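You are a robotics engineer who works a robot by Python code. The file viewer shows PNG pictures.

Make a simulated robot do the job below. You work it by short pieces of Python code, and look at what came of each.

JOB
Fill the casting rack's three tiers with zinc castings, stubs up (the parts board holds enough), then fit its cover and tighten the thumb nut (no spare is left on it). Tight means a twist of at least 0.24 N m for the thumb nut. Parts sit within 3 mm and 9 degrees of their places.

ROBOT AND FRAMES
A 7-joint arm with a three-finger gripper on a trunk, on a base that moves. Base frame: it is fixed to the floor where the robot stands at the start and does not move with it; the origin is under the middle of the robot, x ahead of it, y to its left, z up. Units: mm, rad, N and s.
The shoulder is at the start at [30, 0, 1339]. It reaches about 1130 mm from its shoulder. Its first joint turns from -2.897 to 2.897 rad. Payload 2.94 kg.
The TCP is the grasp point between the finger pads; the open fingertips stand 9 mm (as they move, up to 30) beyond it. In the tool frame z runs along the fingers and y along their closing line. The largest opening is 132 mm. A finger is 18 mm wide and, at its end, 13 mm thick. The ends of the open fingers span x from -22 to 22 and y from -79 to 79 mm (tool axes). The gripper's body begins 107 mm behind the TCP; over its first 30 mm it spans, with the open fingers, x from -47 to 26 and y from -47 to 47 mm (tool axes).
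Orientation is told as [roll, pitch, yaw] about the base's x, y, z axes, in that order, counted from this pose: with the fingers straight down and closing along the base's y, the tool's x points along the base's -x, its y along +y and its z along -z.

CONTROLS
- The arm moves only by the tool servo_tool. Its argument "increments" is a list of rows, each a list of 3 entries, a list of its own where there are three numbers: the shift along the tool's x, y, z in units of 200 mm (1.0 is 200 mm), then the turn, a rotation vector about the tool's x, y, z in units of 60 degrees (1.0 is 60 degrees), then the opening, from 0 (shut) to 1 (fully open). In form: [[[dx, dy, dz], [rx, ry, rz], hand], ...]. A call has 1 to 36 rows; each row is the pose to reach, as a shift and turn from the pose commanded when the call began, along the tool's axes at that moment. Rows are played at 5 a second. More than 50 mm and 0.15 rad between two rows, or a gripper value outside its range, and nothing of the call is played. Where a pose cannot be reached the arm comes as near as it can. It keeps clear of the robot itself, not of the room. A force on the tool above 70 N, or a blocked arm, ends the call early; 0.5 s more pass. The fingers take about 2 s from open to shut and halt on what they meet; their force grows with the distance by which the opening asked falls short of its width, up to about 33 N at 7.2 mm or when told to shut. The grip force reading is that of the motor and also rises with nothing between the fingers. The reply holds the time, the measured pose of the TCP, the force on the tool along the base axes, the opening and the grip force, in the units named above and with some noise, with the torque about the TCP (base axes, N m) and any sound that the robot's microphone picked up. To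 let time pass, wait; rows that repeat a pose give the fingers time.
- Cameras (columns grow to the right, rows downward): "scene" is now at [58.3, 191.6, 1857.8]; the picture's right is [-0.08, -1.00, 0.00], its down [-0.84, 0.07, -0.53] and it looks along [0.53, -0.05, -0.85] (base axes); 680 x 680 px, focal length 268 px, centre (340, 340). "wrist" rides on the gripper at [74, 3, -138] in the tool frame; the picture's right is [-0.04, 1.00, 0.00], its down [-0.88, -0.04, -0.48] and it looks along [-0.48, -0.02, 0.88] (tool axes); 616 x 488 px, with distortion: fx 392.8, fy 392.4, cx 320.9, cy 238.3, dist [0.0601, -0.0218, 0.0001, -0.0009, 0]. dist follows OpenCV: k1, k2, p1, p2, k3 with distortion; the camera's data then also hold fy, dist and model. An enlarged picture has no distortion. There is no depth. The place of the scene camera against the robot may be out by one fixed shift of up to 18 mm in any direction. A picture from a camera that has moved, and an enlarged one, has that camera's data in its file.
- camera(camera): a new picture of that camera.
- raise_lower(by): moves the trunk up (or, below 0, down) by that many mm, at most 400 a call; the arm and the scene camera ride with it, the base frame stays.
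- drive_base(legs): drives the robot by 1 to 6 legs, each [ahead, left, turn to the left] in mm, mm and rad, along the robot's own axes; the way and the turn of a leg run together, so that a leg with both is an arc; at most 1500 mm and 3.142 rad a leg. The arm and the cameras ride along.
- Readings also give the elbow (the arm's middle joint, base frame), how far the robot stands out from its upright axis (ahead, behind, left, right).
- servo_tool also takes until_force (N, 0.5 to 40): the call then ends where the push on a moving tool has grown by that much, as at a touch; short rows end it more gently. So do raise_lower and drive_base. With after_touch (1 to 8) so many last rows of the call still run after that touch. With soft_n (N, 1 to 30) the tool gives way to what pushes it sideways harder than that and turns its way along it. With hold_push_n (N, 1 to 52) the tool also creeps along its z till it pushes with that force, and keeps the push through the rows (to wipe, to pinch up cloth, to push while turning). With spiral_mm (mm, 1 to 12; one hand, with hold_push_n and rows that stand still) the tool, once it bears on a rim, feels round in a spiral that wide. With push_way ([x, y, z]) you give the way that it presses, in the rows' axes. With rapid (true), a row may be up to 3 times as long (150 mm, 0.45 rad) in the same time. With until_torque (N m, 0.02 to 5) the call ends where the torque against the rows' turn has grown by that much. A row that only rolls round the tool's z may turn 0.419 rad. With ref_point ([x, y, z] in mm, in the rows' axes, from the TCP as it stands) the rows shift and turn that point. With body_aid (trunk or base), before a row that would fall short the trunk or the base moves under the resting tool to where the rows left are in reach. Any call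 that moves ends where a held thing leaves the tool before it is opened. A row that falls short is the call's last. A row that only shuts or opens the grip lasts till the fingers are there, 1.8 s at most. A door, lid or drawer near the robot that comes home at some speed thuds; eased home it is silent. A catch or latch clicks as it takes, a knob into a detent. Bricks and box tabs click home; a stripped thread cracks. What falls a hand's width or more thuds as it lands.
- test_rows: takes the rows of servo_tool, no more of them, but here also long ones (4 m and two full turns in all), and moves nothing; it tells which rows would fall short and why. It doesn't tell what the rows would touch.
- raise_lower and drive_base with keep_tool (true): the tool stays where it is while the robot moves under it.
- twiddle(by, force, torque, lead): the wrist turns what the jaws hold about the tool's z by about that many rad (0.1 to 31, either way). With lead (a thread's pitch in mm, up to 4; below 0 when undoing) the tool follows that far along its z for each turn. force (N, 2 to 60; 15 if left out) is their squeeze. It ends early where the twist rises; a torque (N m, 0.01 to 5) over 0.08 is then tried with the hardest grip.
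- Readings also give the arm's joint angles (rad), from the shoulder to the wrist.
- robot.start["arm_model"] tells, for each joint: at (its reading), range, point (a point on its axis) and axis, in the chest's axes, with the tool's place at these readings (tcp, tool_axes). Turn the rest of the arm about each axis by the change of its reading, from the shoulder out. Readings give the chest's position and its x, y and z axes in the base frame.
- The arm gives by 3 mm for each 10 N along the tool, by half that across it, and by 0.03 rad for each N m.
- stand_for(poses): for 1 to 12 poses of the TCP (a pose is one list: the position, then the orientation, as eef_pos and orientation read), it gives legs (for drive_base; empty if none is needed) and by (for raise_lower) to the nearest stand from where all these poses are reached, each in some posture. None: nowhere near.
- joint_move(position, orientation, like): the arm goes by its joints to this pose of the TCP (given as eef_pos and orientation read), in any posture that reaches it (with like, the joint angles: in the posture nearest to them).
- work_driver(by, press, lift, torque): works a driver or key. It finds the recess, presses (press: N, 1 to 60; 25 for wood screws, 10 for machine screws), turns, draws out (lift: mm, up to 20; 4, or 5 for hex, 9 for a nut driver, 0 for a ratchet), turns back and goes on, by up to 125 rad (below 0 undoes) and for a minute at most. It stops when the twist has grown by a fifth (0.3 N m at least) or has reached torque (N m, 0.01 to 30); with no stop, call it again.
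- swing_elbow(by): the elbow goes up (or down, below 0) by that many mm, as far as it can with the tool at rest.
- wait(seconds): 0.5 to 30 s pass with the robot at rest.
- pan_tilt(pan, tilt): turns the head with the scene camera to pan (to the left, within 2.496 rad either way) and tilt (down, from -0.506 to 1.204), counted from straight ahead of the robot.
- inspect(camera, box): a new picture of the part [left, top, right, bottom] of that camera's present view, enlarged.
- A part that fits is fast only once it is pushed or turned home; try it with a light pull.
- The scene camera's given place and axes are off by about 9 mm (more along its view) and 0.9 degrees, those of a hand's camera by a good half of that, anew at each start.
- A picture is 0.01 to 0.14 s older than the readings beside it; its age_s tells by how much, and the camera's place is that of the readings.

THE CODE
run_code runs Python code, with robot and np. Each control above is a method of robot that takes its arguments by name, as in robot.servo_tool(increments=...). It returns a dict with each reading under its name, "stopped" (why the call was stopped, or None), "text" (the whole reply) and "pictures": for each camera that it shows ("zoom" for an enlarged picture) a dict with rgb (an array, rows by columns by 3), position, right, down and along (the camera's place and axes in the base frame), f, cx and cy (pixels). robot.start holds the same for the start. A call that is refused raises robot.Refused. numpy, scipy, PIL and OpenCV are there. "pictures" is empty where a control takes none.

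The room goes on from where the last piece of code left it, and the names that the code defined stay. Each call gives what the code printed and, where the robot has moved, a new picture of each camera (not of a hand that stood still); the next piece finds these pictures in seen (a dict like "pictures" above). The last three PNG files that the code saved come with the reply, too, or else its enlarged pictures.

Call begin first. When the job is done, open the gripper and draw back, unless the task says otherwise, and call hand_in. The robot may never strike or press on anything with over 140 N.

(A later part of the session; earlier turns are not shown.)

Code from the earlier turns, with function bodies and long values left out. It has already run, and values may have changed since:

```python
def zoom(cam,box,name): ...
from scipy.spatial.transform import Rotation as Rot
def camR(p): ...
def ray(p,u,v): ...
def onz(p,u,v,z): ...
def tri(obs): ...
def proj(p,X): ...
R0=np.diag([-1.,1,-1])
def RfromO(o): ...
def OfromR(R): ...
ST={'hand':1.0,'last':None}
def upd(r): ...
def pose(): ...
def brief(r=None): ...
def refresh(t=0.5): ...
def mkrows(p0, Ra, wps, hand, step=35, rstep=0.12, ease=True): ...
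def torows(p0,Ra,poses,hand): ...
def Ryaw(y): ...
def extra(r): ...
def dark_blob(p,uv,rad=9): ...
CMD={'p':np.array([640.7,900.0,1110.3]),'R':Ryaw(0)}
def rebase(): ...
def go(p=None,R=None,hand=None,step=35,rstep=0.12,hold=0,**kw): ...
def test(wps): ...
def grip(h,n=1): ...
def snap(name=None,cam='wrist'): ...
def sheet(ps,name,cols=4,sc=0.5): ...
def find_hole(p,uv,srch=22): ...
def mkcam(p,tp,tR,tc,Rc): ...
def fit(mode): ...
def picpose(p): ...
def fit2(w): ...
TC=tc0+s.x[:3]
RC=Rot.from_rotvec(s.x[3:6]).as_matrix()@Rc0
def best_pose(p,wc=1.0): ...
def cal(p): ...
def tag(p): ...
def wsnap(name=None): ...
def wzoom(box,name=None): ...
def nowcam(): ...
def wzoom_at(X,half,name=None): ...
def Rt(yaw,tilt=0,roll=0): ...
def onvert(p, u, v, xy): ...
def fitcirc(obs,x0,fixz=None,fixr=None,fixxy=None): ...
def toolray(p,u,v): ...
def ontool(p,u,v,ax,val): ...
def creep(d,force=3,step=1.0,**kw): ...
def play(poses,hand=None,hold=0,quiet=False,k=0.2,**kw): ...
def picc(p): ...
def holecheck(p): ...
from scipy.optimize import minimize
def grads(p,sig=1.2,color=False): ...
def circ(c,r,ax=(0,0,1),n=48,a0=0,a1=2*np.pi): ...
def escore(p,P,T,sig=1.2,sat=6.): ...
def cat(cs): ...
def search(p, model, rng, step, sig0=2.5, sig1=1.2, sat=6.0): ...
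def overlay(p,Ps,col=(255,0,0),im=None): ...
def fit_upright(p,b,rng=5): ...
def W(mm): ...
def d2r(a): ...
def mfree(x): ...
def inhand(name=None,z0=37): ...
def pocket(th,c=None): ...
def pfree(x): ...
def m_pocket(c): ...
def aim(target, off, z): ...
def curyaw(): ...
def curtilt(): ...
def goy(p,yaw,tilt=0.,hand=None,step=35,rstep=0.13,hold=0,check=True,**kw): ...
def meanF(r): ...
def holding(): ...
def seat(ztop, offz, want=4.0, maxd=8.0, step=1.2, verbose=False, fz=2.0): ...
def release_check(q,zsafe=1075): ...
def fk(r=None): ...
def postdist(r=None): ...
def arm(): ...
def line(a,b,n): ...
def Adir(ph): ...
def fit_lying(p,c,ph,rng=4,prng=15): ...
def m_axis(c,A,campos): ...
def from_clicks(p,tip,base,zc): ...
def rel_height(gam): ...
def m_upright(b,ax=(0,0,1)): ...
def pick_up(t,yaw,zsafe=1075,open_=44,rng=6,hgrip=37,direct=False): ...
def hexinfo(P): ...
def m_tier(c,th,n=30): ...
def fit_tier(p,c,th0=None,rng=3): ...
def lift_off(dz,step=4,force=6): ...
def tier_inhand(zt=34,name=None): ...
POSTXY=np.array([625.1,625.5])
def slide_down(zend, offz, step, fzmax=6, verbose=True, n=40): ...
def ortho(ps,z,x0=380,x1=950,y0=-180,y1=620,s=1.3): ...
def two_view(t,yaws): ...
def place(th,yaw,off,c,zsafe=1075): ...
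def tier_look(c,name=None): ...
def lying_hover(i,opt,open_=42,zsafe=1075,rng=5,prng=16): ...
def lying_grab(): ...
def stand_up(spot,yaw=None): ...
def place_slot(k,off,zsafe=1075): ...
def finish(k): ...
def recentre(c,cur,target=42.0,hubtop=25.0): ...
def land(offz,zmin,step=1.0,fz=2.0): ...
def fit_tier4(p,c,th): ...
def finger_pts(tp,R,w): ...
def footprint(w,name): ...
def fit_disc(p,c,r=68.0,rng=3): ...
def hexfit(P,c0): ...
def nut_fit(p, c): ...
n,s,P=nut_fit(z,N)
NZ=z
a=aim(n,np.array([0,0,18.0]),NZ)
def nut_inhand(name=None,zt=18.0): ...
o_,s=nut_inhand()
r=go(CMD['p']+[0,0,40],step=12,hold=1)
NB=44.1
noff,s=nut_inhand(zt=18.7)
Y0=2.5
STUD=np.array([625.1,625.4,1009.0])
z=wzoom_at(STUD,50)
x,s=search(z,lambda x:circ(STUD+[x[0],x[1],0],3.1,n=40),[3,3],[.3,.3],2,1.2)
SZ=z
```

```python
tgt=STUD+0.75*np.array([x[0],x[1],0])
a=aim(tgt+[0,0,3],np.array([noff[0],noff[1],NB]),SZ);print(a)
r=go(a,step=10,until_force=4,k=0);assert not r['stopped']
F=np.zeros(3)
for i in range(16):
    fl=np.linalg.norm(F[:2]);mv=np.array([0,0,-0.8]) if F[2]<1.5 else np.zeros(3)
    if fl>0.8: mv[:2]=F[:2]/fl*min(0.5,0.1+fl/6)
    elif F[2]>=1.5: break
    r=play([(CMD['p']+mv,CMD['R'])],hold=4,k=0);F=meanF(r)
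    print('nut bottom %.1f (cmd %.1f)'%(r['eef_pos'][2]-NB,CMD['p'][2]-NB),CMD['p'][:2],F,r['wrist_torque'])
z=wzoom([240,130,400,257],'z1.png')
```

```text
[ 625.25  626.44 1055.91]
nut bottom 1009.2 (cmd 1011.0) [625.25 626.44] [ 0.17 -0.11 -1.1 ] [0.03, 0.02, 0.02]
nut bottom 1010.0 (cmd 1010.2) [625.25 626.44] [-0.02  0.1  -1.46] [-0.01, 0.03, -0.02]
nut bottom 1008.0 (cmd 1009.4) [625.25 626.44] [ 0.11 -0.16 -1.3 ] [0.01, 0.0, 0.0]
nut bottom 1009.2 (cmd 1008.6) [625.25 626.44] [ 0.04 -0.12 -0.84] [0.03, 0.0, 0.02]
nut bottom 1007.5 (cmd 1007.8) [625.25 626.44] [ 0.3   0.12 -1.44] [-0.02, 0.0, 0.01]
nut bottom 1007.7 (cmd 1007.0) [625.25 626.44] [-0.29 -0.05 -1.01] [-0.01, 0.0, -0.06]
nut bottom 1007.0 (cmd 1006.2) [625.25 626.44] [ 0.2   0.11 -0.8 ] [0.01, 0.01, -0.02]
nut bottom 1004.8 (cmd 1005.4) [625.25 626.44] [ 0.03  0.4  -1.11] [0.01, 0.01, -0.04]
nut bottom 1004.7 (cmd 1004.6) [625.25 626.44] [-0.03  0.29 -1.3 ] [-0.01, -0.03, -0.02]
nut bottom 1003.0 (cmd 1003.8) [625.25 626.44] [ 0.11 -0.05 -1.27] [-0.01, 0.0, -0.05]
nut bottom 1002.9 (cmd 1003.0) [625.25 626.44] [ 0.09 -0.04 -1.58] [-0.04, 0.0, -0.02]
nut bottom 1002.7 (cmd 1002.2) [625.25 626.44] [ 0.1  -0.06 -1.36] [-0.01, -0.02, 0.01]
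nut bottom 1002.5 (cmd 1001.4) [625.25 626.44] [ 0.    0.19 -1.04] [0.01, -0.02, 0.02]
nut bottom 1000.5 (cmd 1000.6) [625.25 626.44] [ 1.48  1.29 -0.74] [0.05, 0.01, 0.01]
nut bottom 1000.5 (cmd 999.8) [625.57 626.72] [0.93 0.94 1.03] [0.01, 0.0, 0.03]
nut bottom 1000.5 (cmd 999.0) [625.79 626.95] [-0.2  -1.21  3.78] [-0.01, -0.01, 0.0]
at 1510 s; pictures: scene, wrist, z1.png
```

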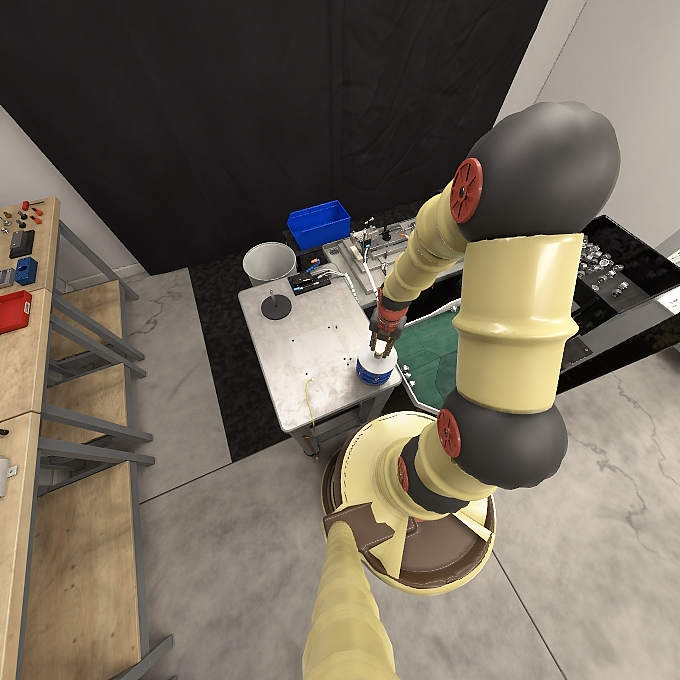

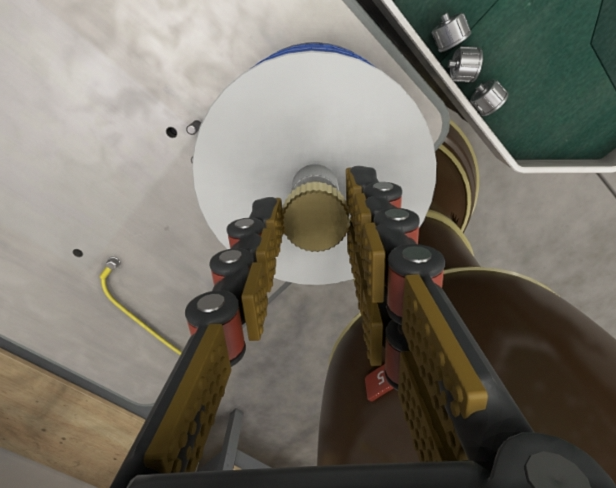

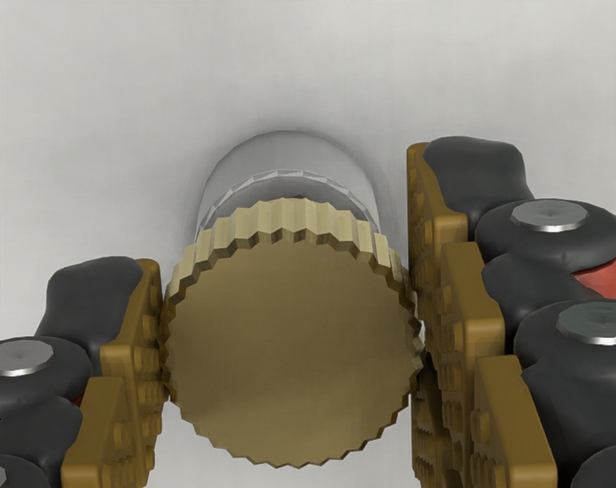

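```python
go(CMD['p']+[0,-0.15,0],k=0)
NOFF=np.array([noff[0],noff[1],0])*0.7
YW={'y':curyaw()};print(YW)
def turn(ang,dstep=0.15,lead=1.25,tq=0.15,hold=3):
    y0=YW['y'];ctr=CMD['p']+CMD['R']@NOFF;n=int(np.ceil(abs(ang)/dstep));ps=[];R00=CMD['R']
    for i in range(1,n+1):
        a=ang*i/n;R=Rot.from_rotvec([0,0,-a]).as_matrix()@R00;ps.append((ctr-R@NOFF-[0,0,lead*a/(2*np.pi)],R))
    r=play(ps,hold=hold,k=0,until_torque=tq)
    YW['y']=y0-ang if not r['stopped'] else curyaw()
    print('yaw %.2f'%YW['y'],'nut bottom %.1f (cmd %.1f)'%(r['eef_pos'][2]-NB,CMD['p'][2]-NB),meanF(r),r['wrist_torque'],'w',r['grip_width'],r['joint angles'][6])
    return r
for i in range(6):
    r=turn(0.88)
    if r['stopped']: break
    F=meanF(r);mv=np.zeros(3)
    if np.linalg.norm(F[:2])>1.5: mv[:2]=F[:2]/8
    if F[2]<2: mv[2]=-0.5
    if mv.any(): play([(CMD['p']+mv,CMD['R'])],k=0)
```

```text
{'y': np.float64(2.4991601598670754)}
yaw 1.62 nut bottom 1000.3 (cmd 998.8) [0.31 0.69 4.54] [0.05, -0.04, 0.02] w 30.7 -1.826
yaw 0.74 nut bottom 1000.1 (cmd 998.7) [-0.03 -2.19  4.31] [-0.05, -0.05, 0.03] w 30.7 -0.937
yaw -0.14 nut bottom 999.1 (cmd 998.5) [-0.48 -4.19  3.85] [-0.06, 0.03, 0.0] w 30.7 -0.052
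yaw -1.02 nut bottom 998.9 (cmd 998.3) [-1.01 -1.8   3.91] [-0.04, -0.04, 0.04] w 30.7 0.822
yaw -1.90 nut bottom 998.7 (cmd 998.1) [-2.5  -1.34  5.17] [0.05, 0.12, 0.01] w 30.7 1.71
yaw -2.78 nut bottom 999.9 (cmd 998.0) [-1.39  1.38  4.54] [0.02, 0.02, 0.01] w 30.7 2.58
at 1523 s; pictures: scene, wrist
```

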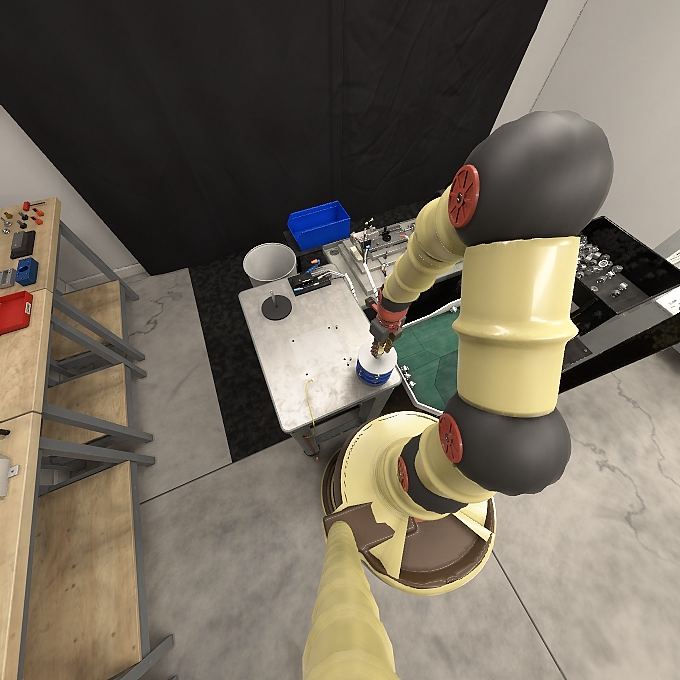

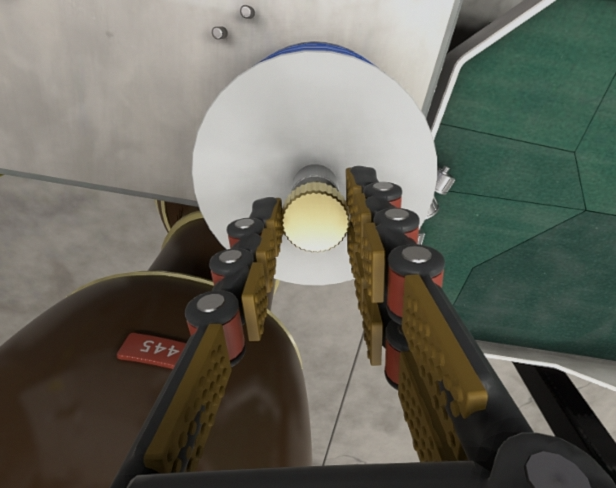

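```python
p_keep=CMD['p'].copy()
for dz in (1.2,1.0,0.8):
    r=play([(CMD['p']+[0,0,dz],CMD['R'])],hold=4,k=0);print('%.1f (cmd %.1f)'%(r['eef_pos'][2]-NB,CMD['p'][2]-NB),meanF(r))
r=play([(p_keep+[-0.1,0.1,1.3],CMD['R'])],hold=4,k=0);print(meanF(r),CMD['p'])
```

```text
999.9 (cmd 999.2) [-1.84  1.68  1.61]
999.9 (cmd 1000.2) [-0.27  1.12 -1.55]
999.9 (cmd 1001.0) [-1.36  1.62 -5.14]
[-0.93  1.38  0.52] [ 625.15  626.23 1043.36]
at 1527 s; pictures: scene, wrist
```

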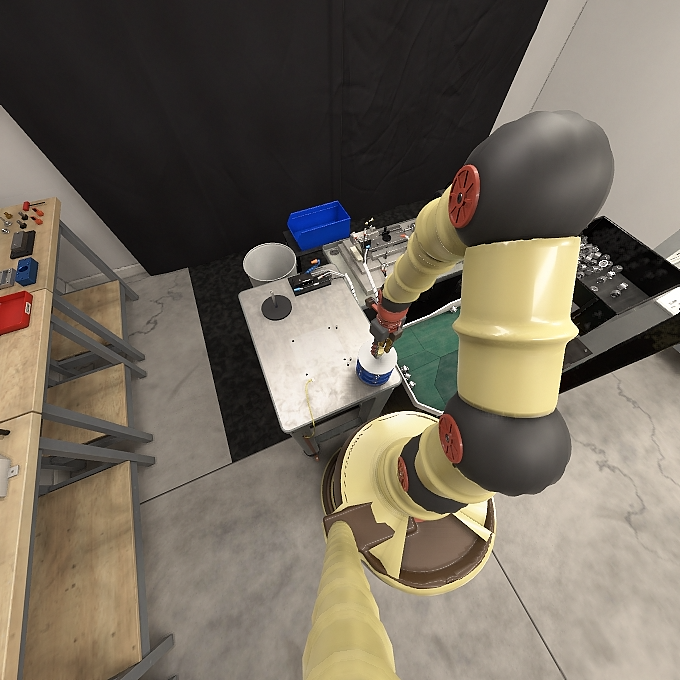

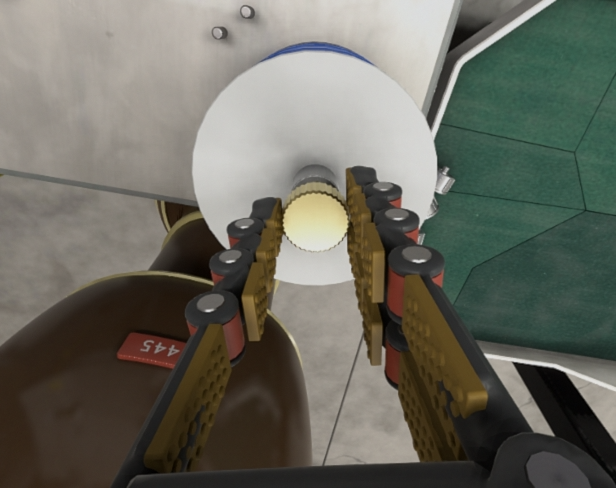

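```python
def rewind(to=2.5):
    grip(W(42),2)
    y0=YW['y'];n=int(np.ceil(abs(to-y0)/0.3))
    ctr=np.r_[AX,CMD['p'][2]];R00=CMD['R']
    play([(ctr,Rot.from_rotvec([0,0,(to-y0)*i/n]).as_matrix()@R00) for i in range(1,n+1)],hold=2,k=0);YW['y']=to
    o_,s=nut_inhand(zt=18.7);print(' nut in open hand',o_,round(s,2))
    r=grip(W(25),4);F=meanF(r);print(' regrip',F,r['grip_width'],r['gripper_force'])
    if np.linalg.norm(F[:2])>1.5: r=play([(CMD['p']+np.r_[F[:2]/8,0],CMD['R'])],hold=3,k=0);print('  ',meanF(r))
    play([(CMD['p']+[0,0,-0.6],CMD['R'])],k=0)
def stroke(n=6,ang=0.88,dstep=0.11):
    for i in range(n):
        r=turn(ang,dstep=dstep,tq=0.12)
        if r['stopped'] or r['wrist_torque'][2]>0.1: return True
        F=meanF(r);mv=np.zeros(3)
        if np.linalg.norm(F[:2])>1.5: mv[:2]=F[:2]/8
        if F[2]<0: mv[2]=-0.4
        if F[2]>6: mv[2]=0.6
        if mv.any(): play([(CMD['p']+mv,CMD['R'])],k=0)
    return False
AX=np.array([625.25,626.25]);NOFF=np.zeros(3)
rewind();hit=stroke()
if not hit:
    rewind();hit=stroke()
print(hit,brief())
```

```text
nut in open hand [-0.6  -0.62 18.7 ] 0.68
 regrip [-0.01  0.4   0.67] 30.6 19.4
yaw 1.62 nut bottom 998.4 (cmd 998.5) [1.38 0.56 1.12] [0.01, -0.04, -0.03] w 30.6 -1.822
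yaw 0.74 nut bottom 999.3 (cmd 998.3) [0.49 0.21 1.27] [0.02, -0.01, -0.02] w 30.6 -0.949
yaw -0.14 nut bottom 999.1 (cmd 998.1) [-0.2  -2.32  1.52] [-0.02, -0.04, -0.05] w 30.6 -0.066
yaw -1.02 nut bottom 997.9 (cmd 998.0) [-1.33 -1.91  1.43] [-0.02, -0.03, -0.03] w 30.6 0.81
yaw -1.90 nut bottom 997.7 (cmd 997.8) [-3.31 -1.05  1.97] [-0.03, -0.06, 0.01] w 30.6 1.696
yaw -2.78 nut bottom 997.9 (cmd 997.6) [-0.16  0.76  0.99] [0.01, -0.03, -0.02] w 30.6 2.578
 nut in open hand [-1.15 -0.08 18.7 ] 0.74
 regrip [0.65 0.44 0.01] 30.5 22.1
yaw 1.62 nut bottom 996.5 (cmd 996.8) [1.34 0.53 1.09] [0.0, -0.04, -0.06] w 30.5 -1.826
yaw 0.74 nut bottom 996.3 (cmd 996.7) [-0.75 -2.5   0.91] [0.11, 0.17, -0.03] w 30.5 -0.939
yaw -0.14 nut bottom 996.3 (cmd 996.5) [-1.16 -1.99  1.31] [0.0, -0.03, -0.01] w 30.5 -0.065
yaw -1.02 nut bottom 996.1 (cmd 996.3) [-1.93  1.54  2.  ] [0.0, -0.06, 0.01] w 30.5 0.812
yaw -1.90 nut bottom 994.5 (cmd 996.1) [-0.35  0.95  0.73] [-0.01, -0.04, -0.01] w 30.5 1.679
yaw -2.78 nut bottom 994.3 (cmd 996.0) [1.28 3.21 0.93] [0.05, 0.0, 0.01] w 30.5 2.562
False t1571.5 p[625.4, 627.2, 1038.4] o[-0.001, 0.003, -2.778] F[1.1, -0.2, 1.1] T[0.0, -0.01, -0.03] w30.5 gf21.8 stop=None
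at 1572 s; pictures: scene, wrist, 1407_zoom.png, 1421_zoom.png
```

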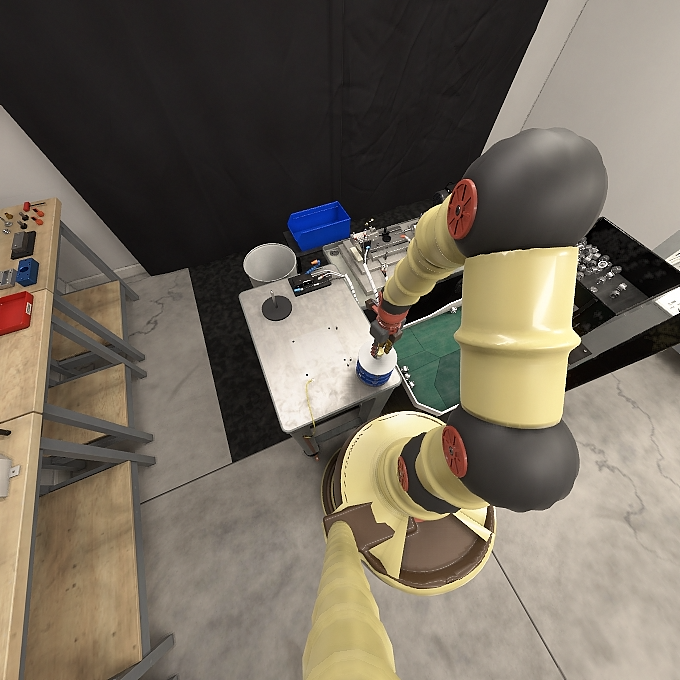

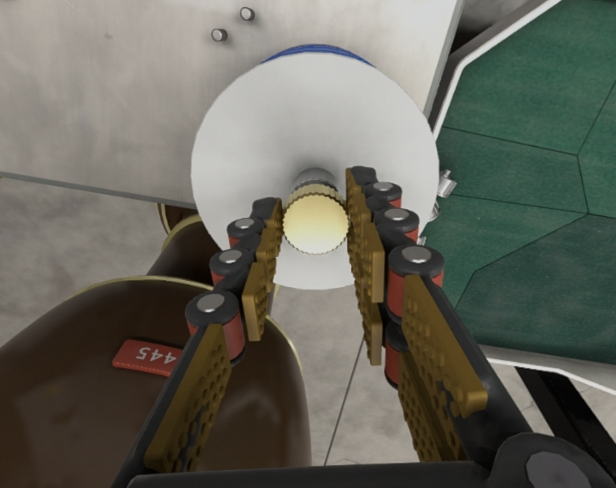

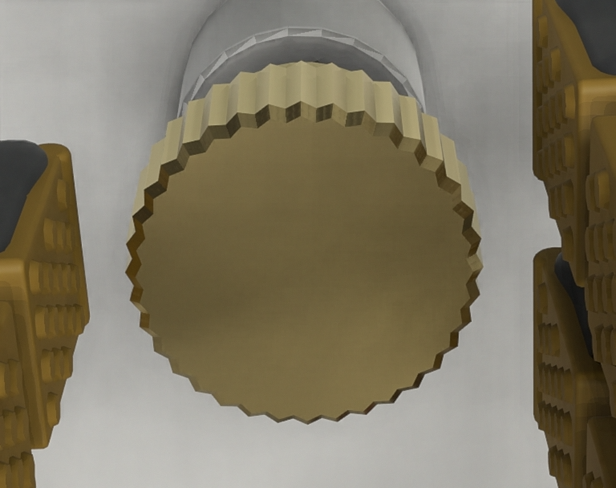

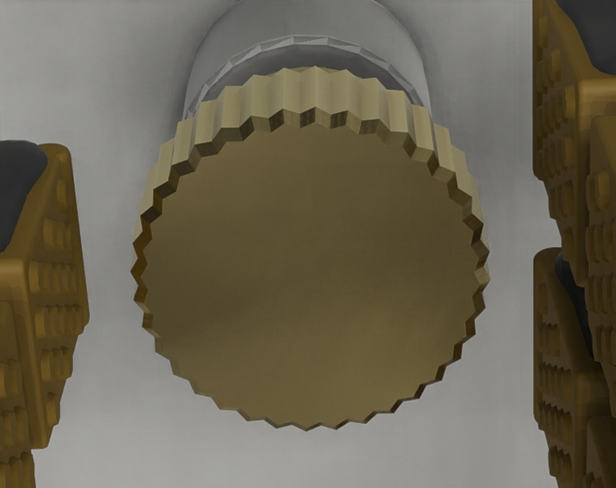

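```python
go(CMD['p']+[0,0,0.8],k=0)
rewind(2.3);hit=stroke(n=9,ang=0.55,dstep=0.05)
print(hit,brief(),extra(ST['last']))
```

```text
nut in open hand [-1.96 -0.26 18.7 ] 0.74
 regrip [0.99 0.05 0.54] 30.8 19.1
yaw 1.75 nut bottom 997.6 (cmd 996.0) [ 1.55 -2.04  3.49] [-0.01, 0.0, 0.01] w 30.8 -1.948
yaw 1.20 nut bottom 996.3 (cmd 995.9) [-0.56 -1.64  4.42] [-0.02, 0.0, 0.0] w 30.8 -1.407
yaw 0.65 nut bottom 996.1 (cmd 995.8) [-2.   -0.98  5.08] [-0.03, 0.04, 0.0] w 30.8 -0.845
yaw 0.10 nut bottom 995.8 (cmd 995.7) [-2.7  -0.82  5.06] [-0.02, 0.0, 0.04] w 30.8 -0.298
yaw -0.45 nut bottom 995.6 (cmd 995.6) [-0.97  1.4   3.92] [0.03, -0.01, 0.0] w 30.8 0.253
yaw -1.00 nut bottom 996.4 (cmd 995.5) [-3.    1.42  4.49] [0.02, -0.04, 0.03] w 30.8 0.794
yaw -1.55 nut bottom 996.3 (cmd 995.4) [0.78 3.35 0.82] [0.04, -0.04, -0.01] w 30.8 1.342
yaw -2.10 nut bottom 997.2 (cmd 995.3) [0.67 0.95 0.85] [0.03, -0.03, -0.01] w 30.8 1.895
yaw -2.65 nut bottom 997.1 (cmd 995.2) [2.85 0.02 0.49] [0.02, -0.01, 0.02] w 30.8 2.443
False t1608.1 p[625.4, 626.6, 1041.2] o[0.0, 0.002, -2.651] F[2.9, 1.1, 0.6] T[0.02, -0.01, 0.05] w30.8 gf18.9 stop=None []
at 1608 s; pictures: scene, wrist, 1438_zoom.png
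```

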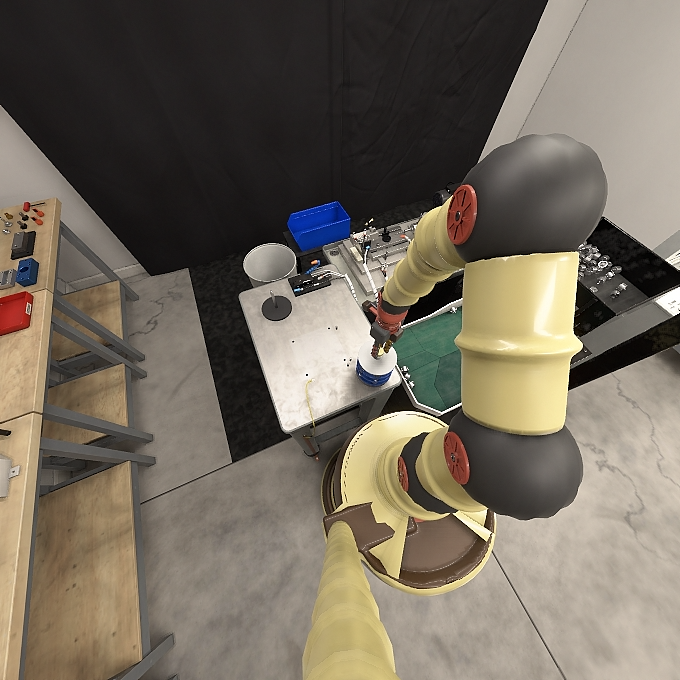

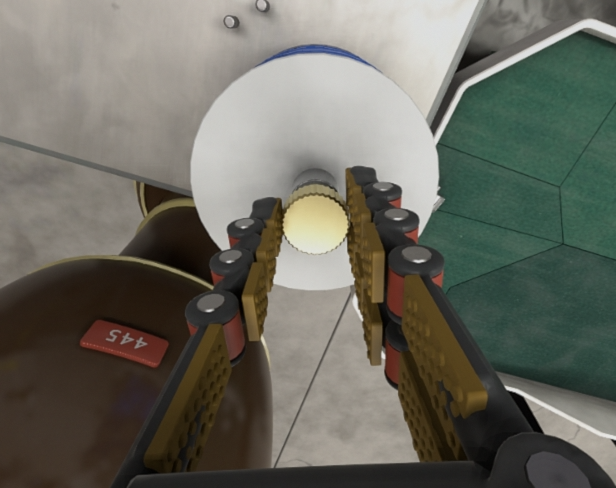

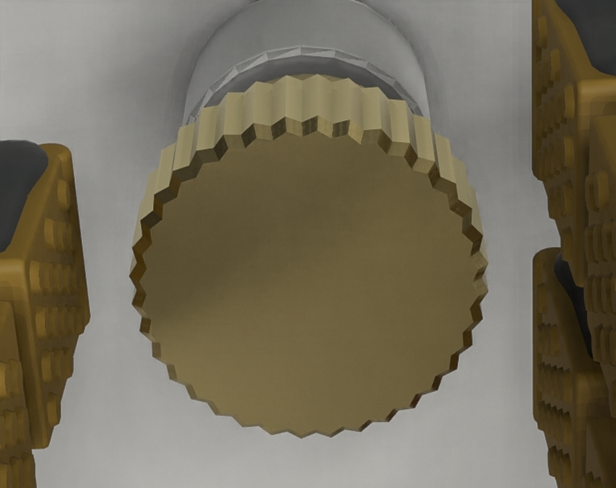

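```python
go(CMD['p']+[0,0,0.5],k=0)
rewind(2.3);hit=stroke(n=9,ang=0.55,dstep=0.05)
print(hit,brief(),extra(ST['last']))
```

```text
nut in open hand [-1.27 -0.52 18.7 ] 0.72
 regrip [0.83 0.62 0.03] 30.7 18.8
yaw 1.75 nut bottom 994.4 (cmd 995.0) [0.71 0.48 1.55] [0.02, -0.02, -0.02] w 30.7 -1.958
yaw 1.20 nut bottom 994.5 (cmd 994.9) [-0.86 -1.9   1.68] [-0.05, 0.02, 0.0] w 30.7 -1.398
yaw 0.65 nut bottom 994.3 (cmd 994.7) [0.05 0.73 1.57] [0.01, -0.07, -0.01] w 30.7 -0.864
yaw 0.10 nut bottom 994.2 (cmd 994.6) [-1.21 -1.98  1.44] [0.0, -0.03, -0.02] w 30.7 -0.305
yaw -0.45 nut bottom 994.5 (cmd 994.5) [0.63 0.86 0.15] [0.02, -0.05, 0.03] w 30.7 0.234
yaw -1.00 nut bottom 994.4 (cmd 994.4) [-2.15  1.53  1.46] [0.05, -0.07, -0.01] w 30.7 0.78
yaw -1.55 nut bottom 994.3 (cmd 994.3) [0.55 0.83 1.19] [0.04, -0.06, 0.02] w 30.7 1.339
  STOPPED stopped in row 12: the torque grew by the amount asked; the commanded pose is now the meas
yaw -2.08 nut bottom 994.1 (cmd 994.1) [0.8 0.8 0.6] [0.0, -0.05, -0.04] w 30.7 1.868
True t1643.3 p[624.6, 627.8, 1038.2] o[0.0, 0.002, -2.077] F[0.8, 0.8, 0.6] T[0.0, -0.05, -0.04] w30.7 gf19.3 stop=stopped in row 12: the torque grew by the amount asked; the commanded pose is now the measured one ['stopped in row 12: the torque grew by the amount asked; the commanded pose is now the measured one']
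at 1643 s; pictures: scene, wrist, 1462_zoom.png
```

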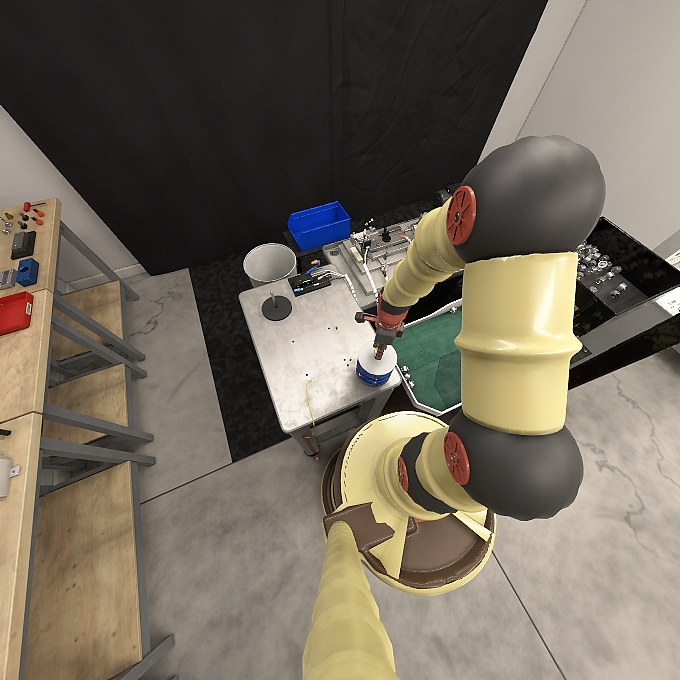

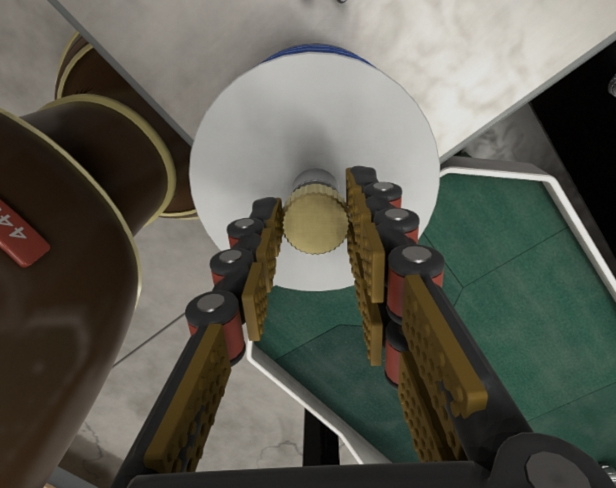

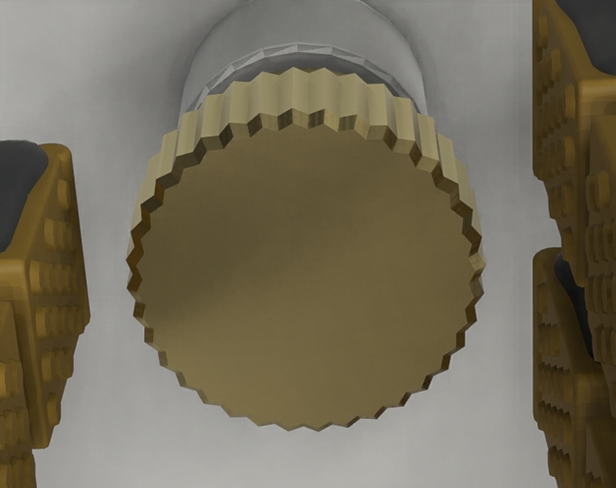

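```python
def meanT(n=6):
    T=[];F=[]
    for i in range(n):
        r=refresh(0.5);T.append(r['wrist_torque']);F.append(r['force'])
    return np.mean(T,0),np.mean(F,0)
AX=np.array([625.2,626.6])
rewind(0.5)
T0,F0=meanT();print('zero',T0,F0)
r=grip(W(21),3);T1,F1=meanT(4);print('hard grip',T1,F1,r['gripper_force'])
tot=0
for i in range(25):
    da=0.025;R=Rot.from_rotvec([0,0,-da]).as_matrix()@CMD['R']
    r=play([(CMD['p']-[0,0,1.25*da/6.283],R)],hold=2,k=0);tot+=da;YW['y']-=da
    T,F=meanT(4);print('%.3f'%tot,'Tz %.3f'%T[2],T[:2],F,'yaw',ST['last']['orientation'][2],'w',ST['last']['grip_width'])
    if T[2]>0.31 or r['stopped']: break
```

```text
nut in open hand [-2.19  0.46 18.7 ] 0.92
 regrip [0.2  0.68 0.95] 30.6 19.6
zero [0.04 0.   0.02] [0.05 0.65 3.75]
hard grip [ 0.01 -0.01  0.01] [-1.8   1.38  4.88] 32.3
0.025 Tz 0.070 [ 0.01 -0.02] [0.23 0.53 4.5 ] yaw 0.48 w 30.6
0.050 Tz 0.055 [-0.02 -0.02] [-2.12  1.25  4.82] yaw 0.457 w 30.6
0.075 Tz 0.037 [-0.01 -0.01] [-2.17  1.4   1.8 ] yaw 0.434 w 30.6
0.100 Tz 0.068 [0.01 0.01] [-2.92  1.35  4.72] yaw 0.404 w 30.6
0.125 Tz 0.053 [ 0.05 -0.02] [-0.82  0.8   3.7 ] yaw 0.38 w 30.6
0.150 Tz 0.087 [0.04 0.03] [-1.1  1.   4. ] yaw 0.356 w 30.6
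0.175 Tz 0.035 [-0.   -0.03] [0.65 0.8  1.25] yaw 0.333 w 30.6
0.200 Tz 0.058 [ 0.02 -0.03] [0.95 0.88 1.33] yaw 0.309 w 30.6
0.225 Tz 0.055 [ 0.01 -0.01] [0.2  0.57 4.15] yaw 0.28 w 30.6
0.250 Tz 0.080 [ 0.07 -0.  ] [0.23 0.28 3.83] yaw 0.254 w 30.6
0.275 Tz 0.058 [ 0.02 -0.01] [0.25 0.53 4.15] yaw 0.232 w 30.6
0.300 Tz 0.068 [ 0.02 -0.01] [0.43 0.48 3.97] yaw 0.206 w 30.6
0.325 Tz 0.092 [0.09 0.04] [-0.25  0.68  4.17] yaw 0.182 w 30.6
0.350 Tz 0.080 [ 0.04 -0.01] [-0.22  0.17  3.98] yaw 0.156 w 30.6
0.375 Tz 0.075 [ 0.04 -0.01] [-0.27  0.07  4.55] yaw 0.132 w 30.6
0.400 Tz 0.088 [0.02 0.  ] [ 0.05 -0.02  3.9 ] yaw 0.106 w 30.6
0.425 Tz 0.075 [ 0.01 -0.01] [-1.95  1.12  4.1 ] yaw 0.082 w 30.6
0.450 Tz 0.105 [-0.  0.] [-1.82  1.27  4.53] yaw 0.057 w 30.6
0.475 Tz 0.065 [ 0.04 -0.  ] [0.65 0.68 4.35] yaw 0.034 w 30.6
0.500 Tz 0.060 [0.01 0.01] [-1.55  1.15  4.42] yaw 0.007 w 30.6
0.525 Tz 0.060 [0.04 0.01] [-1.52  1.7   4.45] yaw -0.017 w 30.6
0.550 Tz 0.085 [0.05 0.  ] [-2.3   1.38  5.07] yaw -0.043 w 30.6
0.575 Tz 0.083 [ 0.02 -0.01] [-2.12  1.18  4.67] yaw -0.067 w 30.6
0.600 Tz 0.077 [0.   0.01] [-2.18  0.73  4.4 ] yaw -0.093 w 30.6
0.625 Tz 0.077 [ 0.02 -0.  ] [-2.3   0.78  4.33] yaw -0.119 w 30.6
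at 1722 s; pictures: scene, wrist, 1479_zoom.png
```

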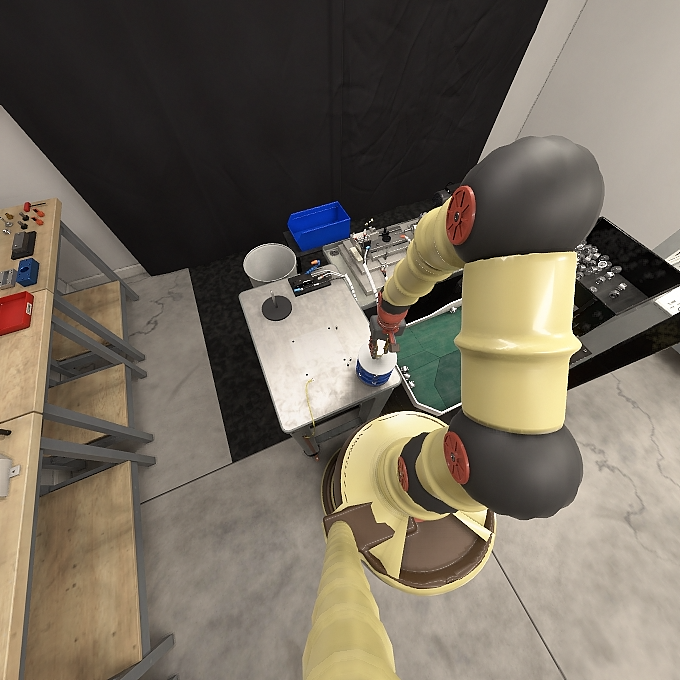

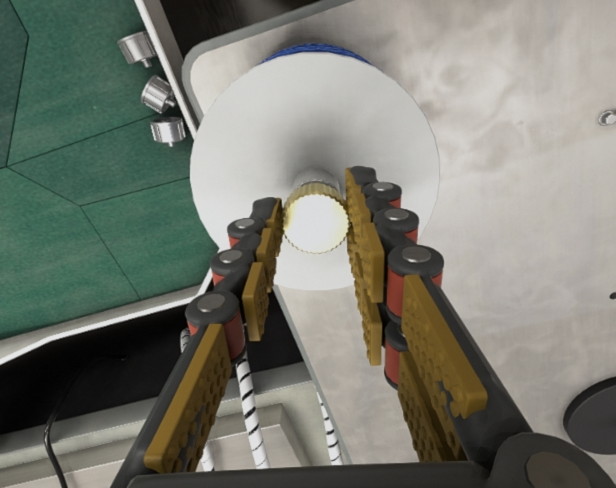

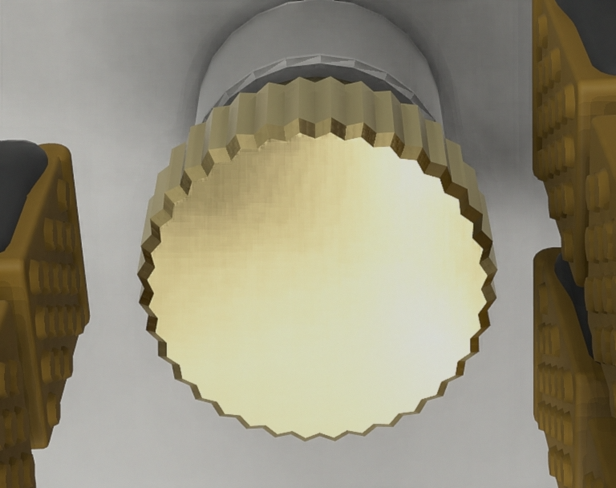

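```python
T,F=meanT(4);print(T,F,brief(),'CMD',CMD['p'],'yaw',YW['y'],curyaw(),'hand',ST['hand']*132)
zs0=zoom('scene',[345,330,405,390],'z1.png')
for i in range(4):
    r=turn(0.1,dstep=0.025,tq=0.25,hold=2)
    T,F=meanT(4);print('   Tz %.3f'%T[2],F)
    if T[2]>0.3 or r['stopped']: break
zs1=zoom('scene',[345,330,405,390],'z2.png')
```

```text
[0.02 0.02 0.07] [-1.77  0.75  4.88] t1724.2 p[625.6, 625.2, 1038.6] o[-0.001, -0.001, -0.121] F[-1.9, 1.0, 4.8] T[0.05, 0.01, 0.06] w30.6 gf32.1 stop=None CMD [ 625.2   626.6  1037.48] yaw -0.12500000000000017 -0.12499999999999964 hand 21.0
yaw -0.23 nut bottom 994.5 (cmd 993.4) [-1.89  1.03  4.77] [0.01, 0.01, 0.11] w 30.6 0.01
   Tz 0.103 [-1.77  0.6   4.82]
yaw -0.33 nut bottom 994.5 (cmd 993.3) [-0.13  0.74  3.88] [0.05, 0.03, 0.16] w 30.6 0.108
   Tz 0.128 [-0.17  0.85  4.3 ]
yaw -0.43 nut bottom 994.4 (cmd 993.3) [0.16 0.66 3.92] [0.03, 0.0, 0.15] w 30.6 0.208
   Tz 0.145 [0.07 0.1  3.75]
yaw -0.53 nut bottom 994.4 (cmd 993.3) [0.31 0.17 1.07] [0.04, -0.04, 0.13] w 30.6 0.307
   Tz 0.165 [0.32 0.73 0.98]
at 1741 s; pictures: scene, wrist, z1.png, z2.png
```

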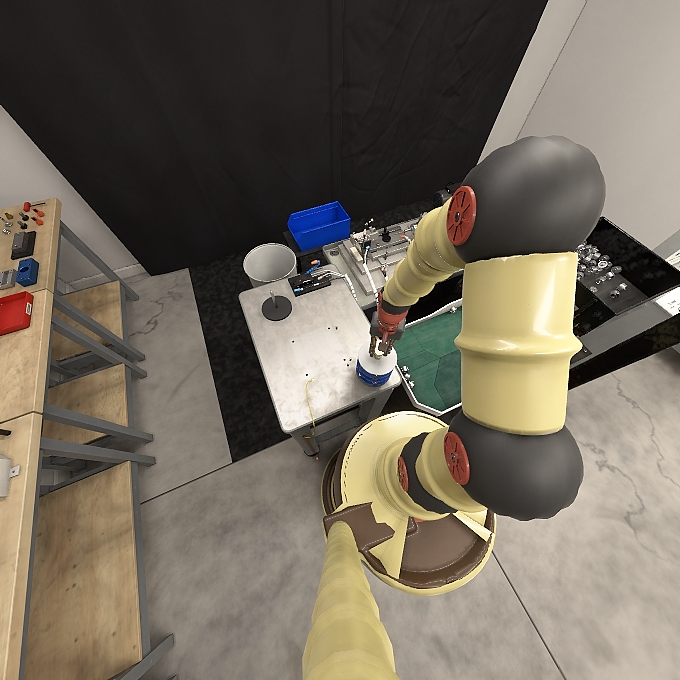

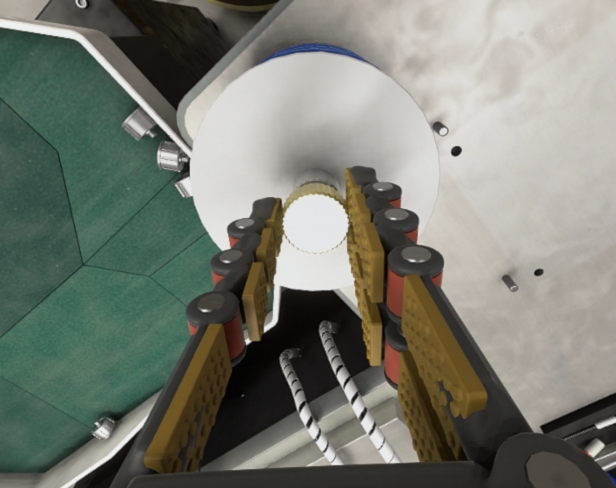

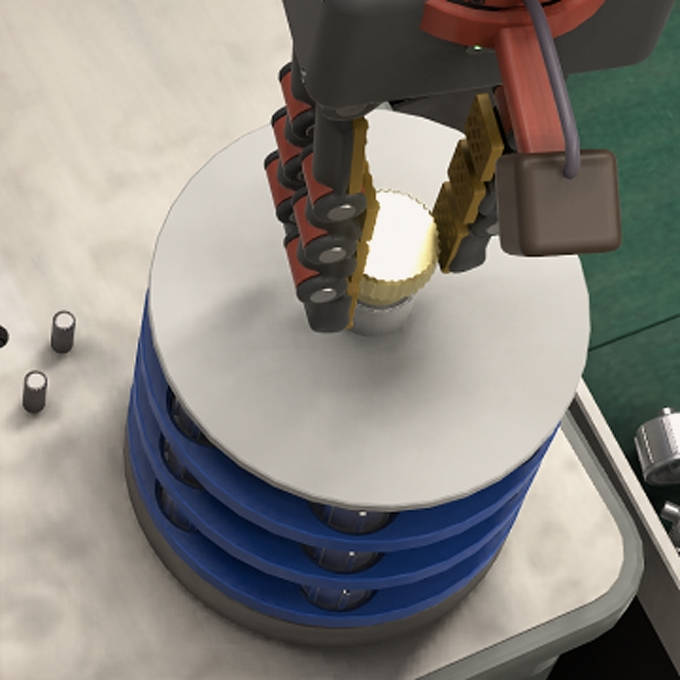

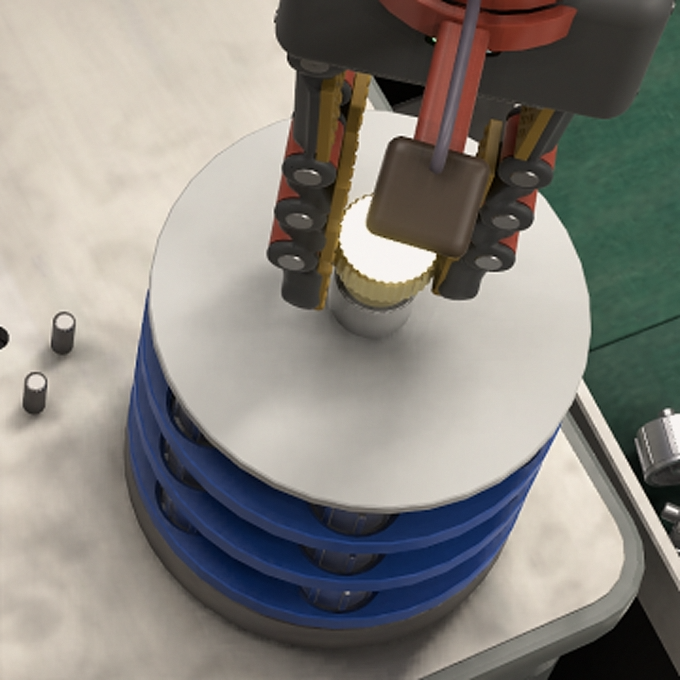

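```python
for i in range(22):
    r=turn(0.06,dstep=0.02,tq=0.25,hold=2)
    T,F=meanT(6);print('   Tz %.3f'%T[2],F)
    if T[2]>0.32 or r['stopped']: break
T,F=meanT(14);print('final',T,F,brief(),extra(ST['last']))
```

```text
yaw -0.59 nut bottom 994.4 (cmd 993.3) [-3.02  1.39  4.41] [0.05, -0.08, 0.21] w 30.6 0.367
   Tz 0.125 [-3.55  1.57  4.28]
yaw -0.65 nut bottom 994.4 (cmd 993.3) [-2.63  1.63  4.62] [0.05, 0.13, 0.13] w 30.6 0.429
   Tz 0.127 [-3.37  1.73  4.4 ]
yaw -0.71 nut bottom 994.3 (cmd 993.3) [-2.34  1.55  1.52] [0.05, -0.01, 0.19] w 30.6 0.489
   Tz 0.120 [-2.53  1.    1.62]
yaw -0.77 nut bottom 994.3 (cmd 993.2) [-2.4   0.92  1.88] [0.05, -0.02, 0.16] w 30.6 0.545
   Tz 0.127 [-3.1   0.97  1.63]
yaw -0.83 nut bottom 994.3 (cmd 993.2) [-2.73  1.43  1.15] [0.03, 0.02, 0.15] w 30.6 0.609
   Tz 0.107 [-2.62  1.9   1.35]
yaw -0.89 nut bottom 994.3 (cmd 993.2) [-2.3   1.26  1.1 ] [0.1, 0.02, 0.13] w 30.6 0.668
   Tz 0.123 [-2.22  1.45  1.63]
yaw -0.95 nut bottom 994.2 (cmd 993.2) [-2.91  1.21  1.42] [0.07, 0.02, 0.25] w 30.6 0.721
   Tz 0.138 [-2.62  0.83  1.47]
yaw -1.01 nut bottom 994.2 (cmd 993.2) [-2.46  1.19  1.46] [0.06, 0.01, 0.11] w 30.6 0.782
   Tz 0.155 [-2.9   1.33  2.  ]
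yaw -1.07 nut bottom 993.6 (cmd 993.2) [-1.82  3.3   1.75] [0.13, 0.04, 0.2] w 30.6 0.84
   Tz 0.155 [-2.35  3.28  1.45]
yaw -1.13 nut bottom 993.6 (cmd 993.2) [-1.7   3.59  1.64] [0.13, 0.03, 0.18] w 30.6 0.887
   Tz 0.145 [-1.92  3.42  1.47]
yaw -1.19 nut bottom 993.5 (cmd 993.2) [-1.99  4.1   1.36] [0.09, -0.09, 0.26] w 30.6 0.97
   Tz 0.147 [-1.55  4.1   1.62]
  STOPPED stopped in row 3: the torque grew by the amount asked; the commanded pose is now the measu
yaw -1.19 nut bottom 993.6 (cmd 993.6) [-1.   0.7  1.6] [0.05, 0.02, -0.05] w 30.6 0.983
   Tz 0.002 [0.15 1.15 1.32]
final [ 0.03 -0.02  0.01] [0.64 0.48 1.52] t1803.4 p[623.6, 626.9, 1037.6] o[-0.002, 0.002, -1.187] F[0.9, 0.2, 2.1] T[0.07, -0.02, 0.02] w30.6 gf32.4 stop=None ['mean force: [0.63, 0.93, 1.06]']
at 1803 s; pictures: scene, wrist
```

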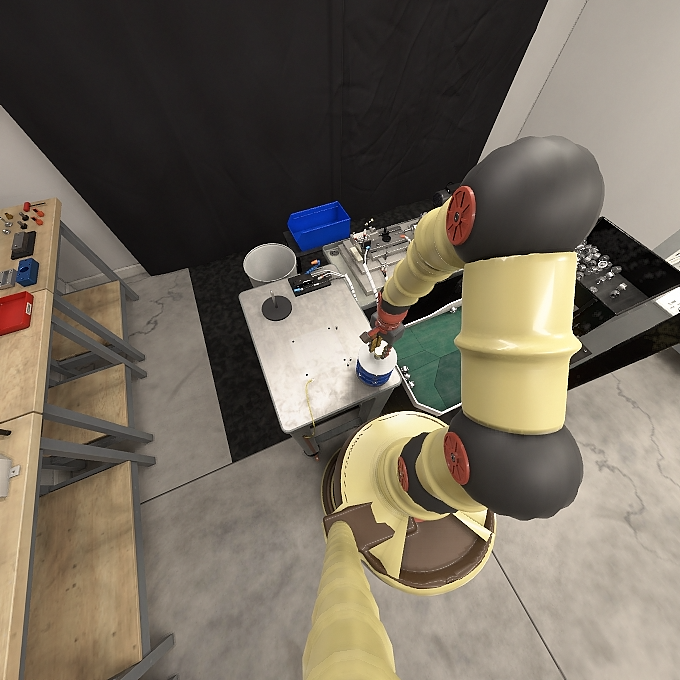

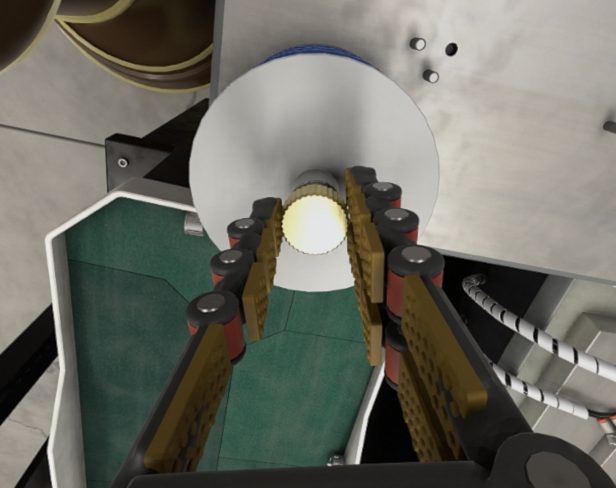

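```python
def knurl(name=None):
    z=wzoom([255,170,375,265]);qc=mkcam(z,np.zeros(3),R0,TC,RC);c=np.array([0,0,-17.0])
    def mod(x):
        t=np.linspace(0,2*np.pi,288,endpoint=False)
        rr=14.75+x[3]+0.45*(2*np.abs(((t*36/(2*np.pi)+x[2])%1)-0.5)*2-1)
        P=c+[x[0],x[1],0]+np.stack([rr*np.cos(t),rr*np.sin(t),0*t],1);T=np.roll(P,-1,0)-np.roll(P,1,0)
        return P,T/np.linalg.norm(T,axis=1)[:,None]
    x,s=search(qc,lambda x:mod([x[0],x[1],x[2]+0.5,0]),[3,2,0.5],[0.3,0.3,0.125],1.5,1.0,sat=3)
    x0=np.array([x[0],x[1],x[2]+0.5,0]);o=minimize(lambda x:-escore(qc,*mod(x),1.0,3),x0,method='Nelder-Mead',options=dict(initial_simplex=x0+np.vstack([np.zeros(4),np.diag([.1,.1,.06,.1])]),xatol=1e-3))
    if name: overlay(qc,mod(o.x)[0]).save(name)
    inhand=-o.x[2]*10.0                       # degrees, in the hand's frame
    yw=np.degrees(OfromR(z['bR'])[2])
    return inhand%10,(inhand+yw)%10,yw,-o.fun
def kp(tag,name=None):
    k=knurl(name);print('%s: knurl in hand %.2f, in room %.2f, yaw %.2f, score %.2f'%((tag,)+k));return k
kp('start','z1.png')
for i in range(4):
    r=turn(0.08,dstep=0.016,tq=0.30,hold=0)
    print('   stop:',bool(r['stopped']),extra(r)[-1:] )
    kp('after %d'%i,'z2.png')
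    r=refresh(1.5);print('   rest Tz',r['wrist_torque'][2]);kp('rest %d'%i)
```

```text
start: knurl in hand 8.06, in room 0.02, yaw -68.03, score 0.99
  STOPPED stopped in row 3: the torque grew by the amount asked; the commanded pose is now the measu
yaw -1.20 nut bottom 993.5 (cmd 993.5) [2.2 1.8 1.8] [-0.02, -0.06, -0.02] w 30.6 0.993
   stop: True ['stopped in row 3: the torque grew by the amount asked; the commanded pose is now the measured one']
after 0: knurl in hand 8.21, in room 9.37, yaw -68.84, score 0.99
   rest Tz -0.01
rest 0: knurl in hand 8.21, in room 9.54, yaw -68.67, score 1.00
  STOPPED stopped in row 3: the torque grew by the amount asked; the commanded pose is now the measu
yaw -1.21 nut bottom 993.5 (cmd 993.5) [1.3 0.3 1.4] [0.02, -0.05, -0.08] w 30.6 0.997
   stop: True ['stopped in row 3: the torque grew by the amount asked; the commanded pose is now the measured one']
after 1: knurl in hand 8.38, in room 9.27, yaw -69.11, score 0.95
   rest Tz 0.01
rest 1: knurl in hand 8.51, in room 9.67, yaw -68.84, score 0.91
  STOPPED stopped in row 3: the torque grew by the amount asked; the commanded pose is now the measu
yaw -1.21 nut bottom 994.8 (cmd 994.8) [1.4 1.3 1.5] [0.0, -0.04, -0.12] w 30.6 0.998
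   stop: True ['stopped in row 3: the torque grew by the amount asked; the commanded pose is now the measured one']
after 2: knurl in hand 9.09, in room 9.88, yaw -69.21, score 0.94
   rest Tz 0.02
rest 2: knurl in hand 9.24, in room 0.28, yaw -68.96, score 0.99
  STOPPED stopped in row 3: the torque grew by the amount asked; the commanded pose is now the measu
yaw -1.21 nut bottom 994.8 (cmd 994.8) [0.8 0.8 1.1] [0.03, -0.03, -0.1] w 30.6 1.0
   stop: True ['stopped in row 3: the torque grew by the amount asked; the commanded pose is now the measured one']
after 3: knurl in hand 9.17, in room 9.82, yaw -69.35, score 0.99
   rest Tz 0.01
rest 3: knurl in hand 9.27, in room 0.20, yaw -69.07, score 0.98
at 1813 s; pictures: scene, wrist, z1.png, z2.png
```

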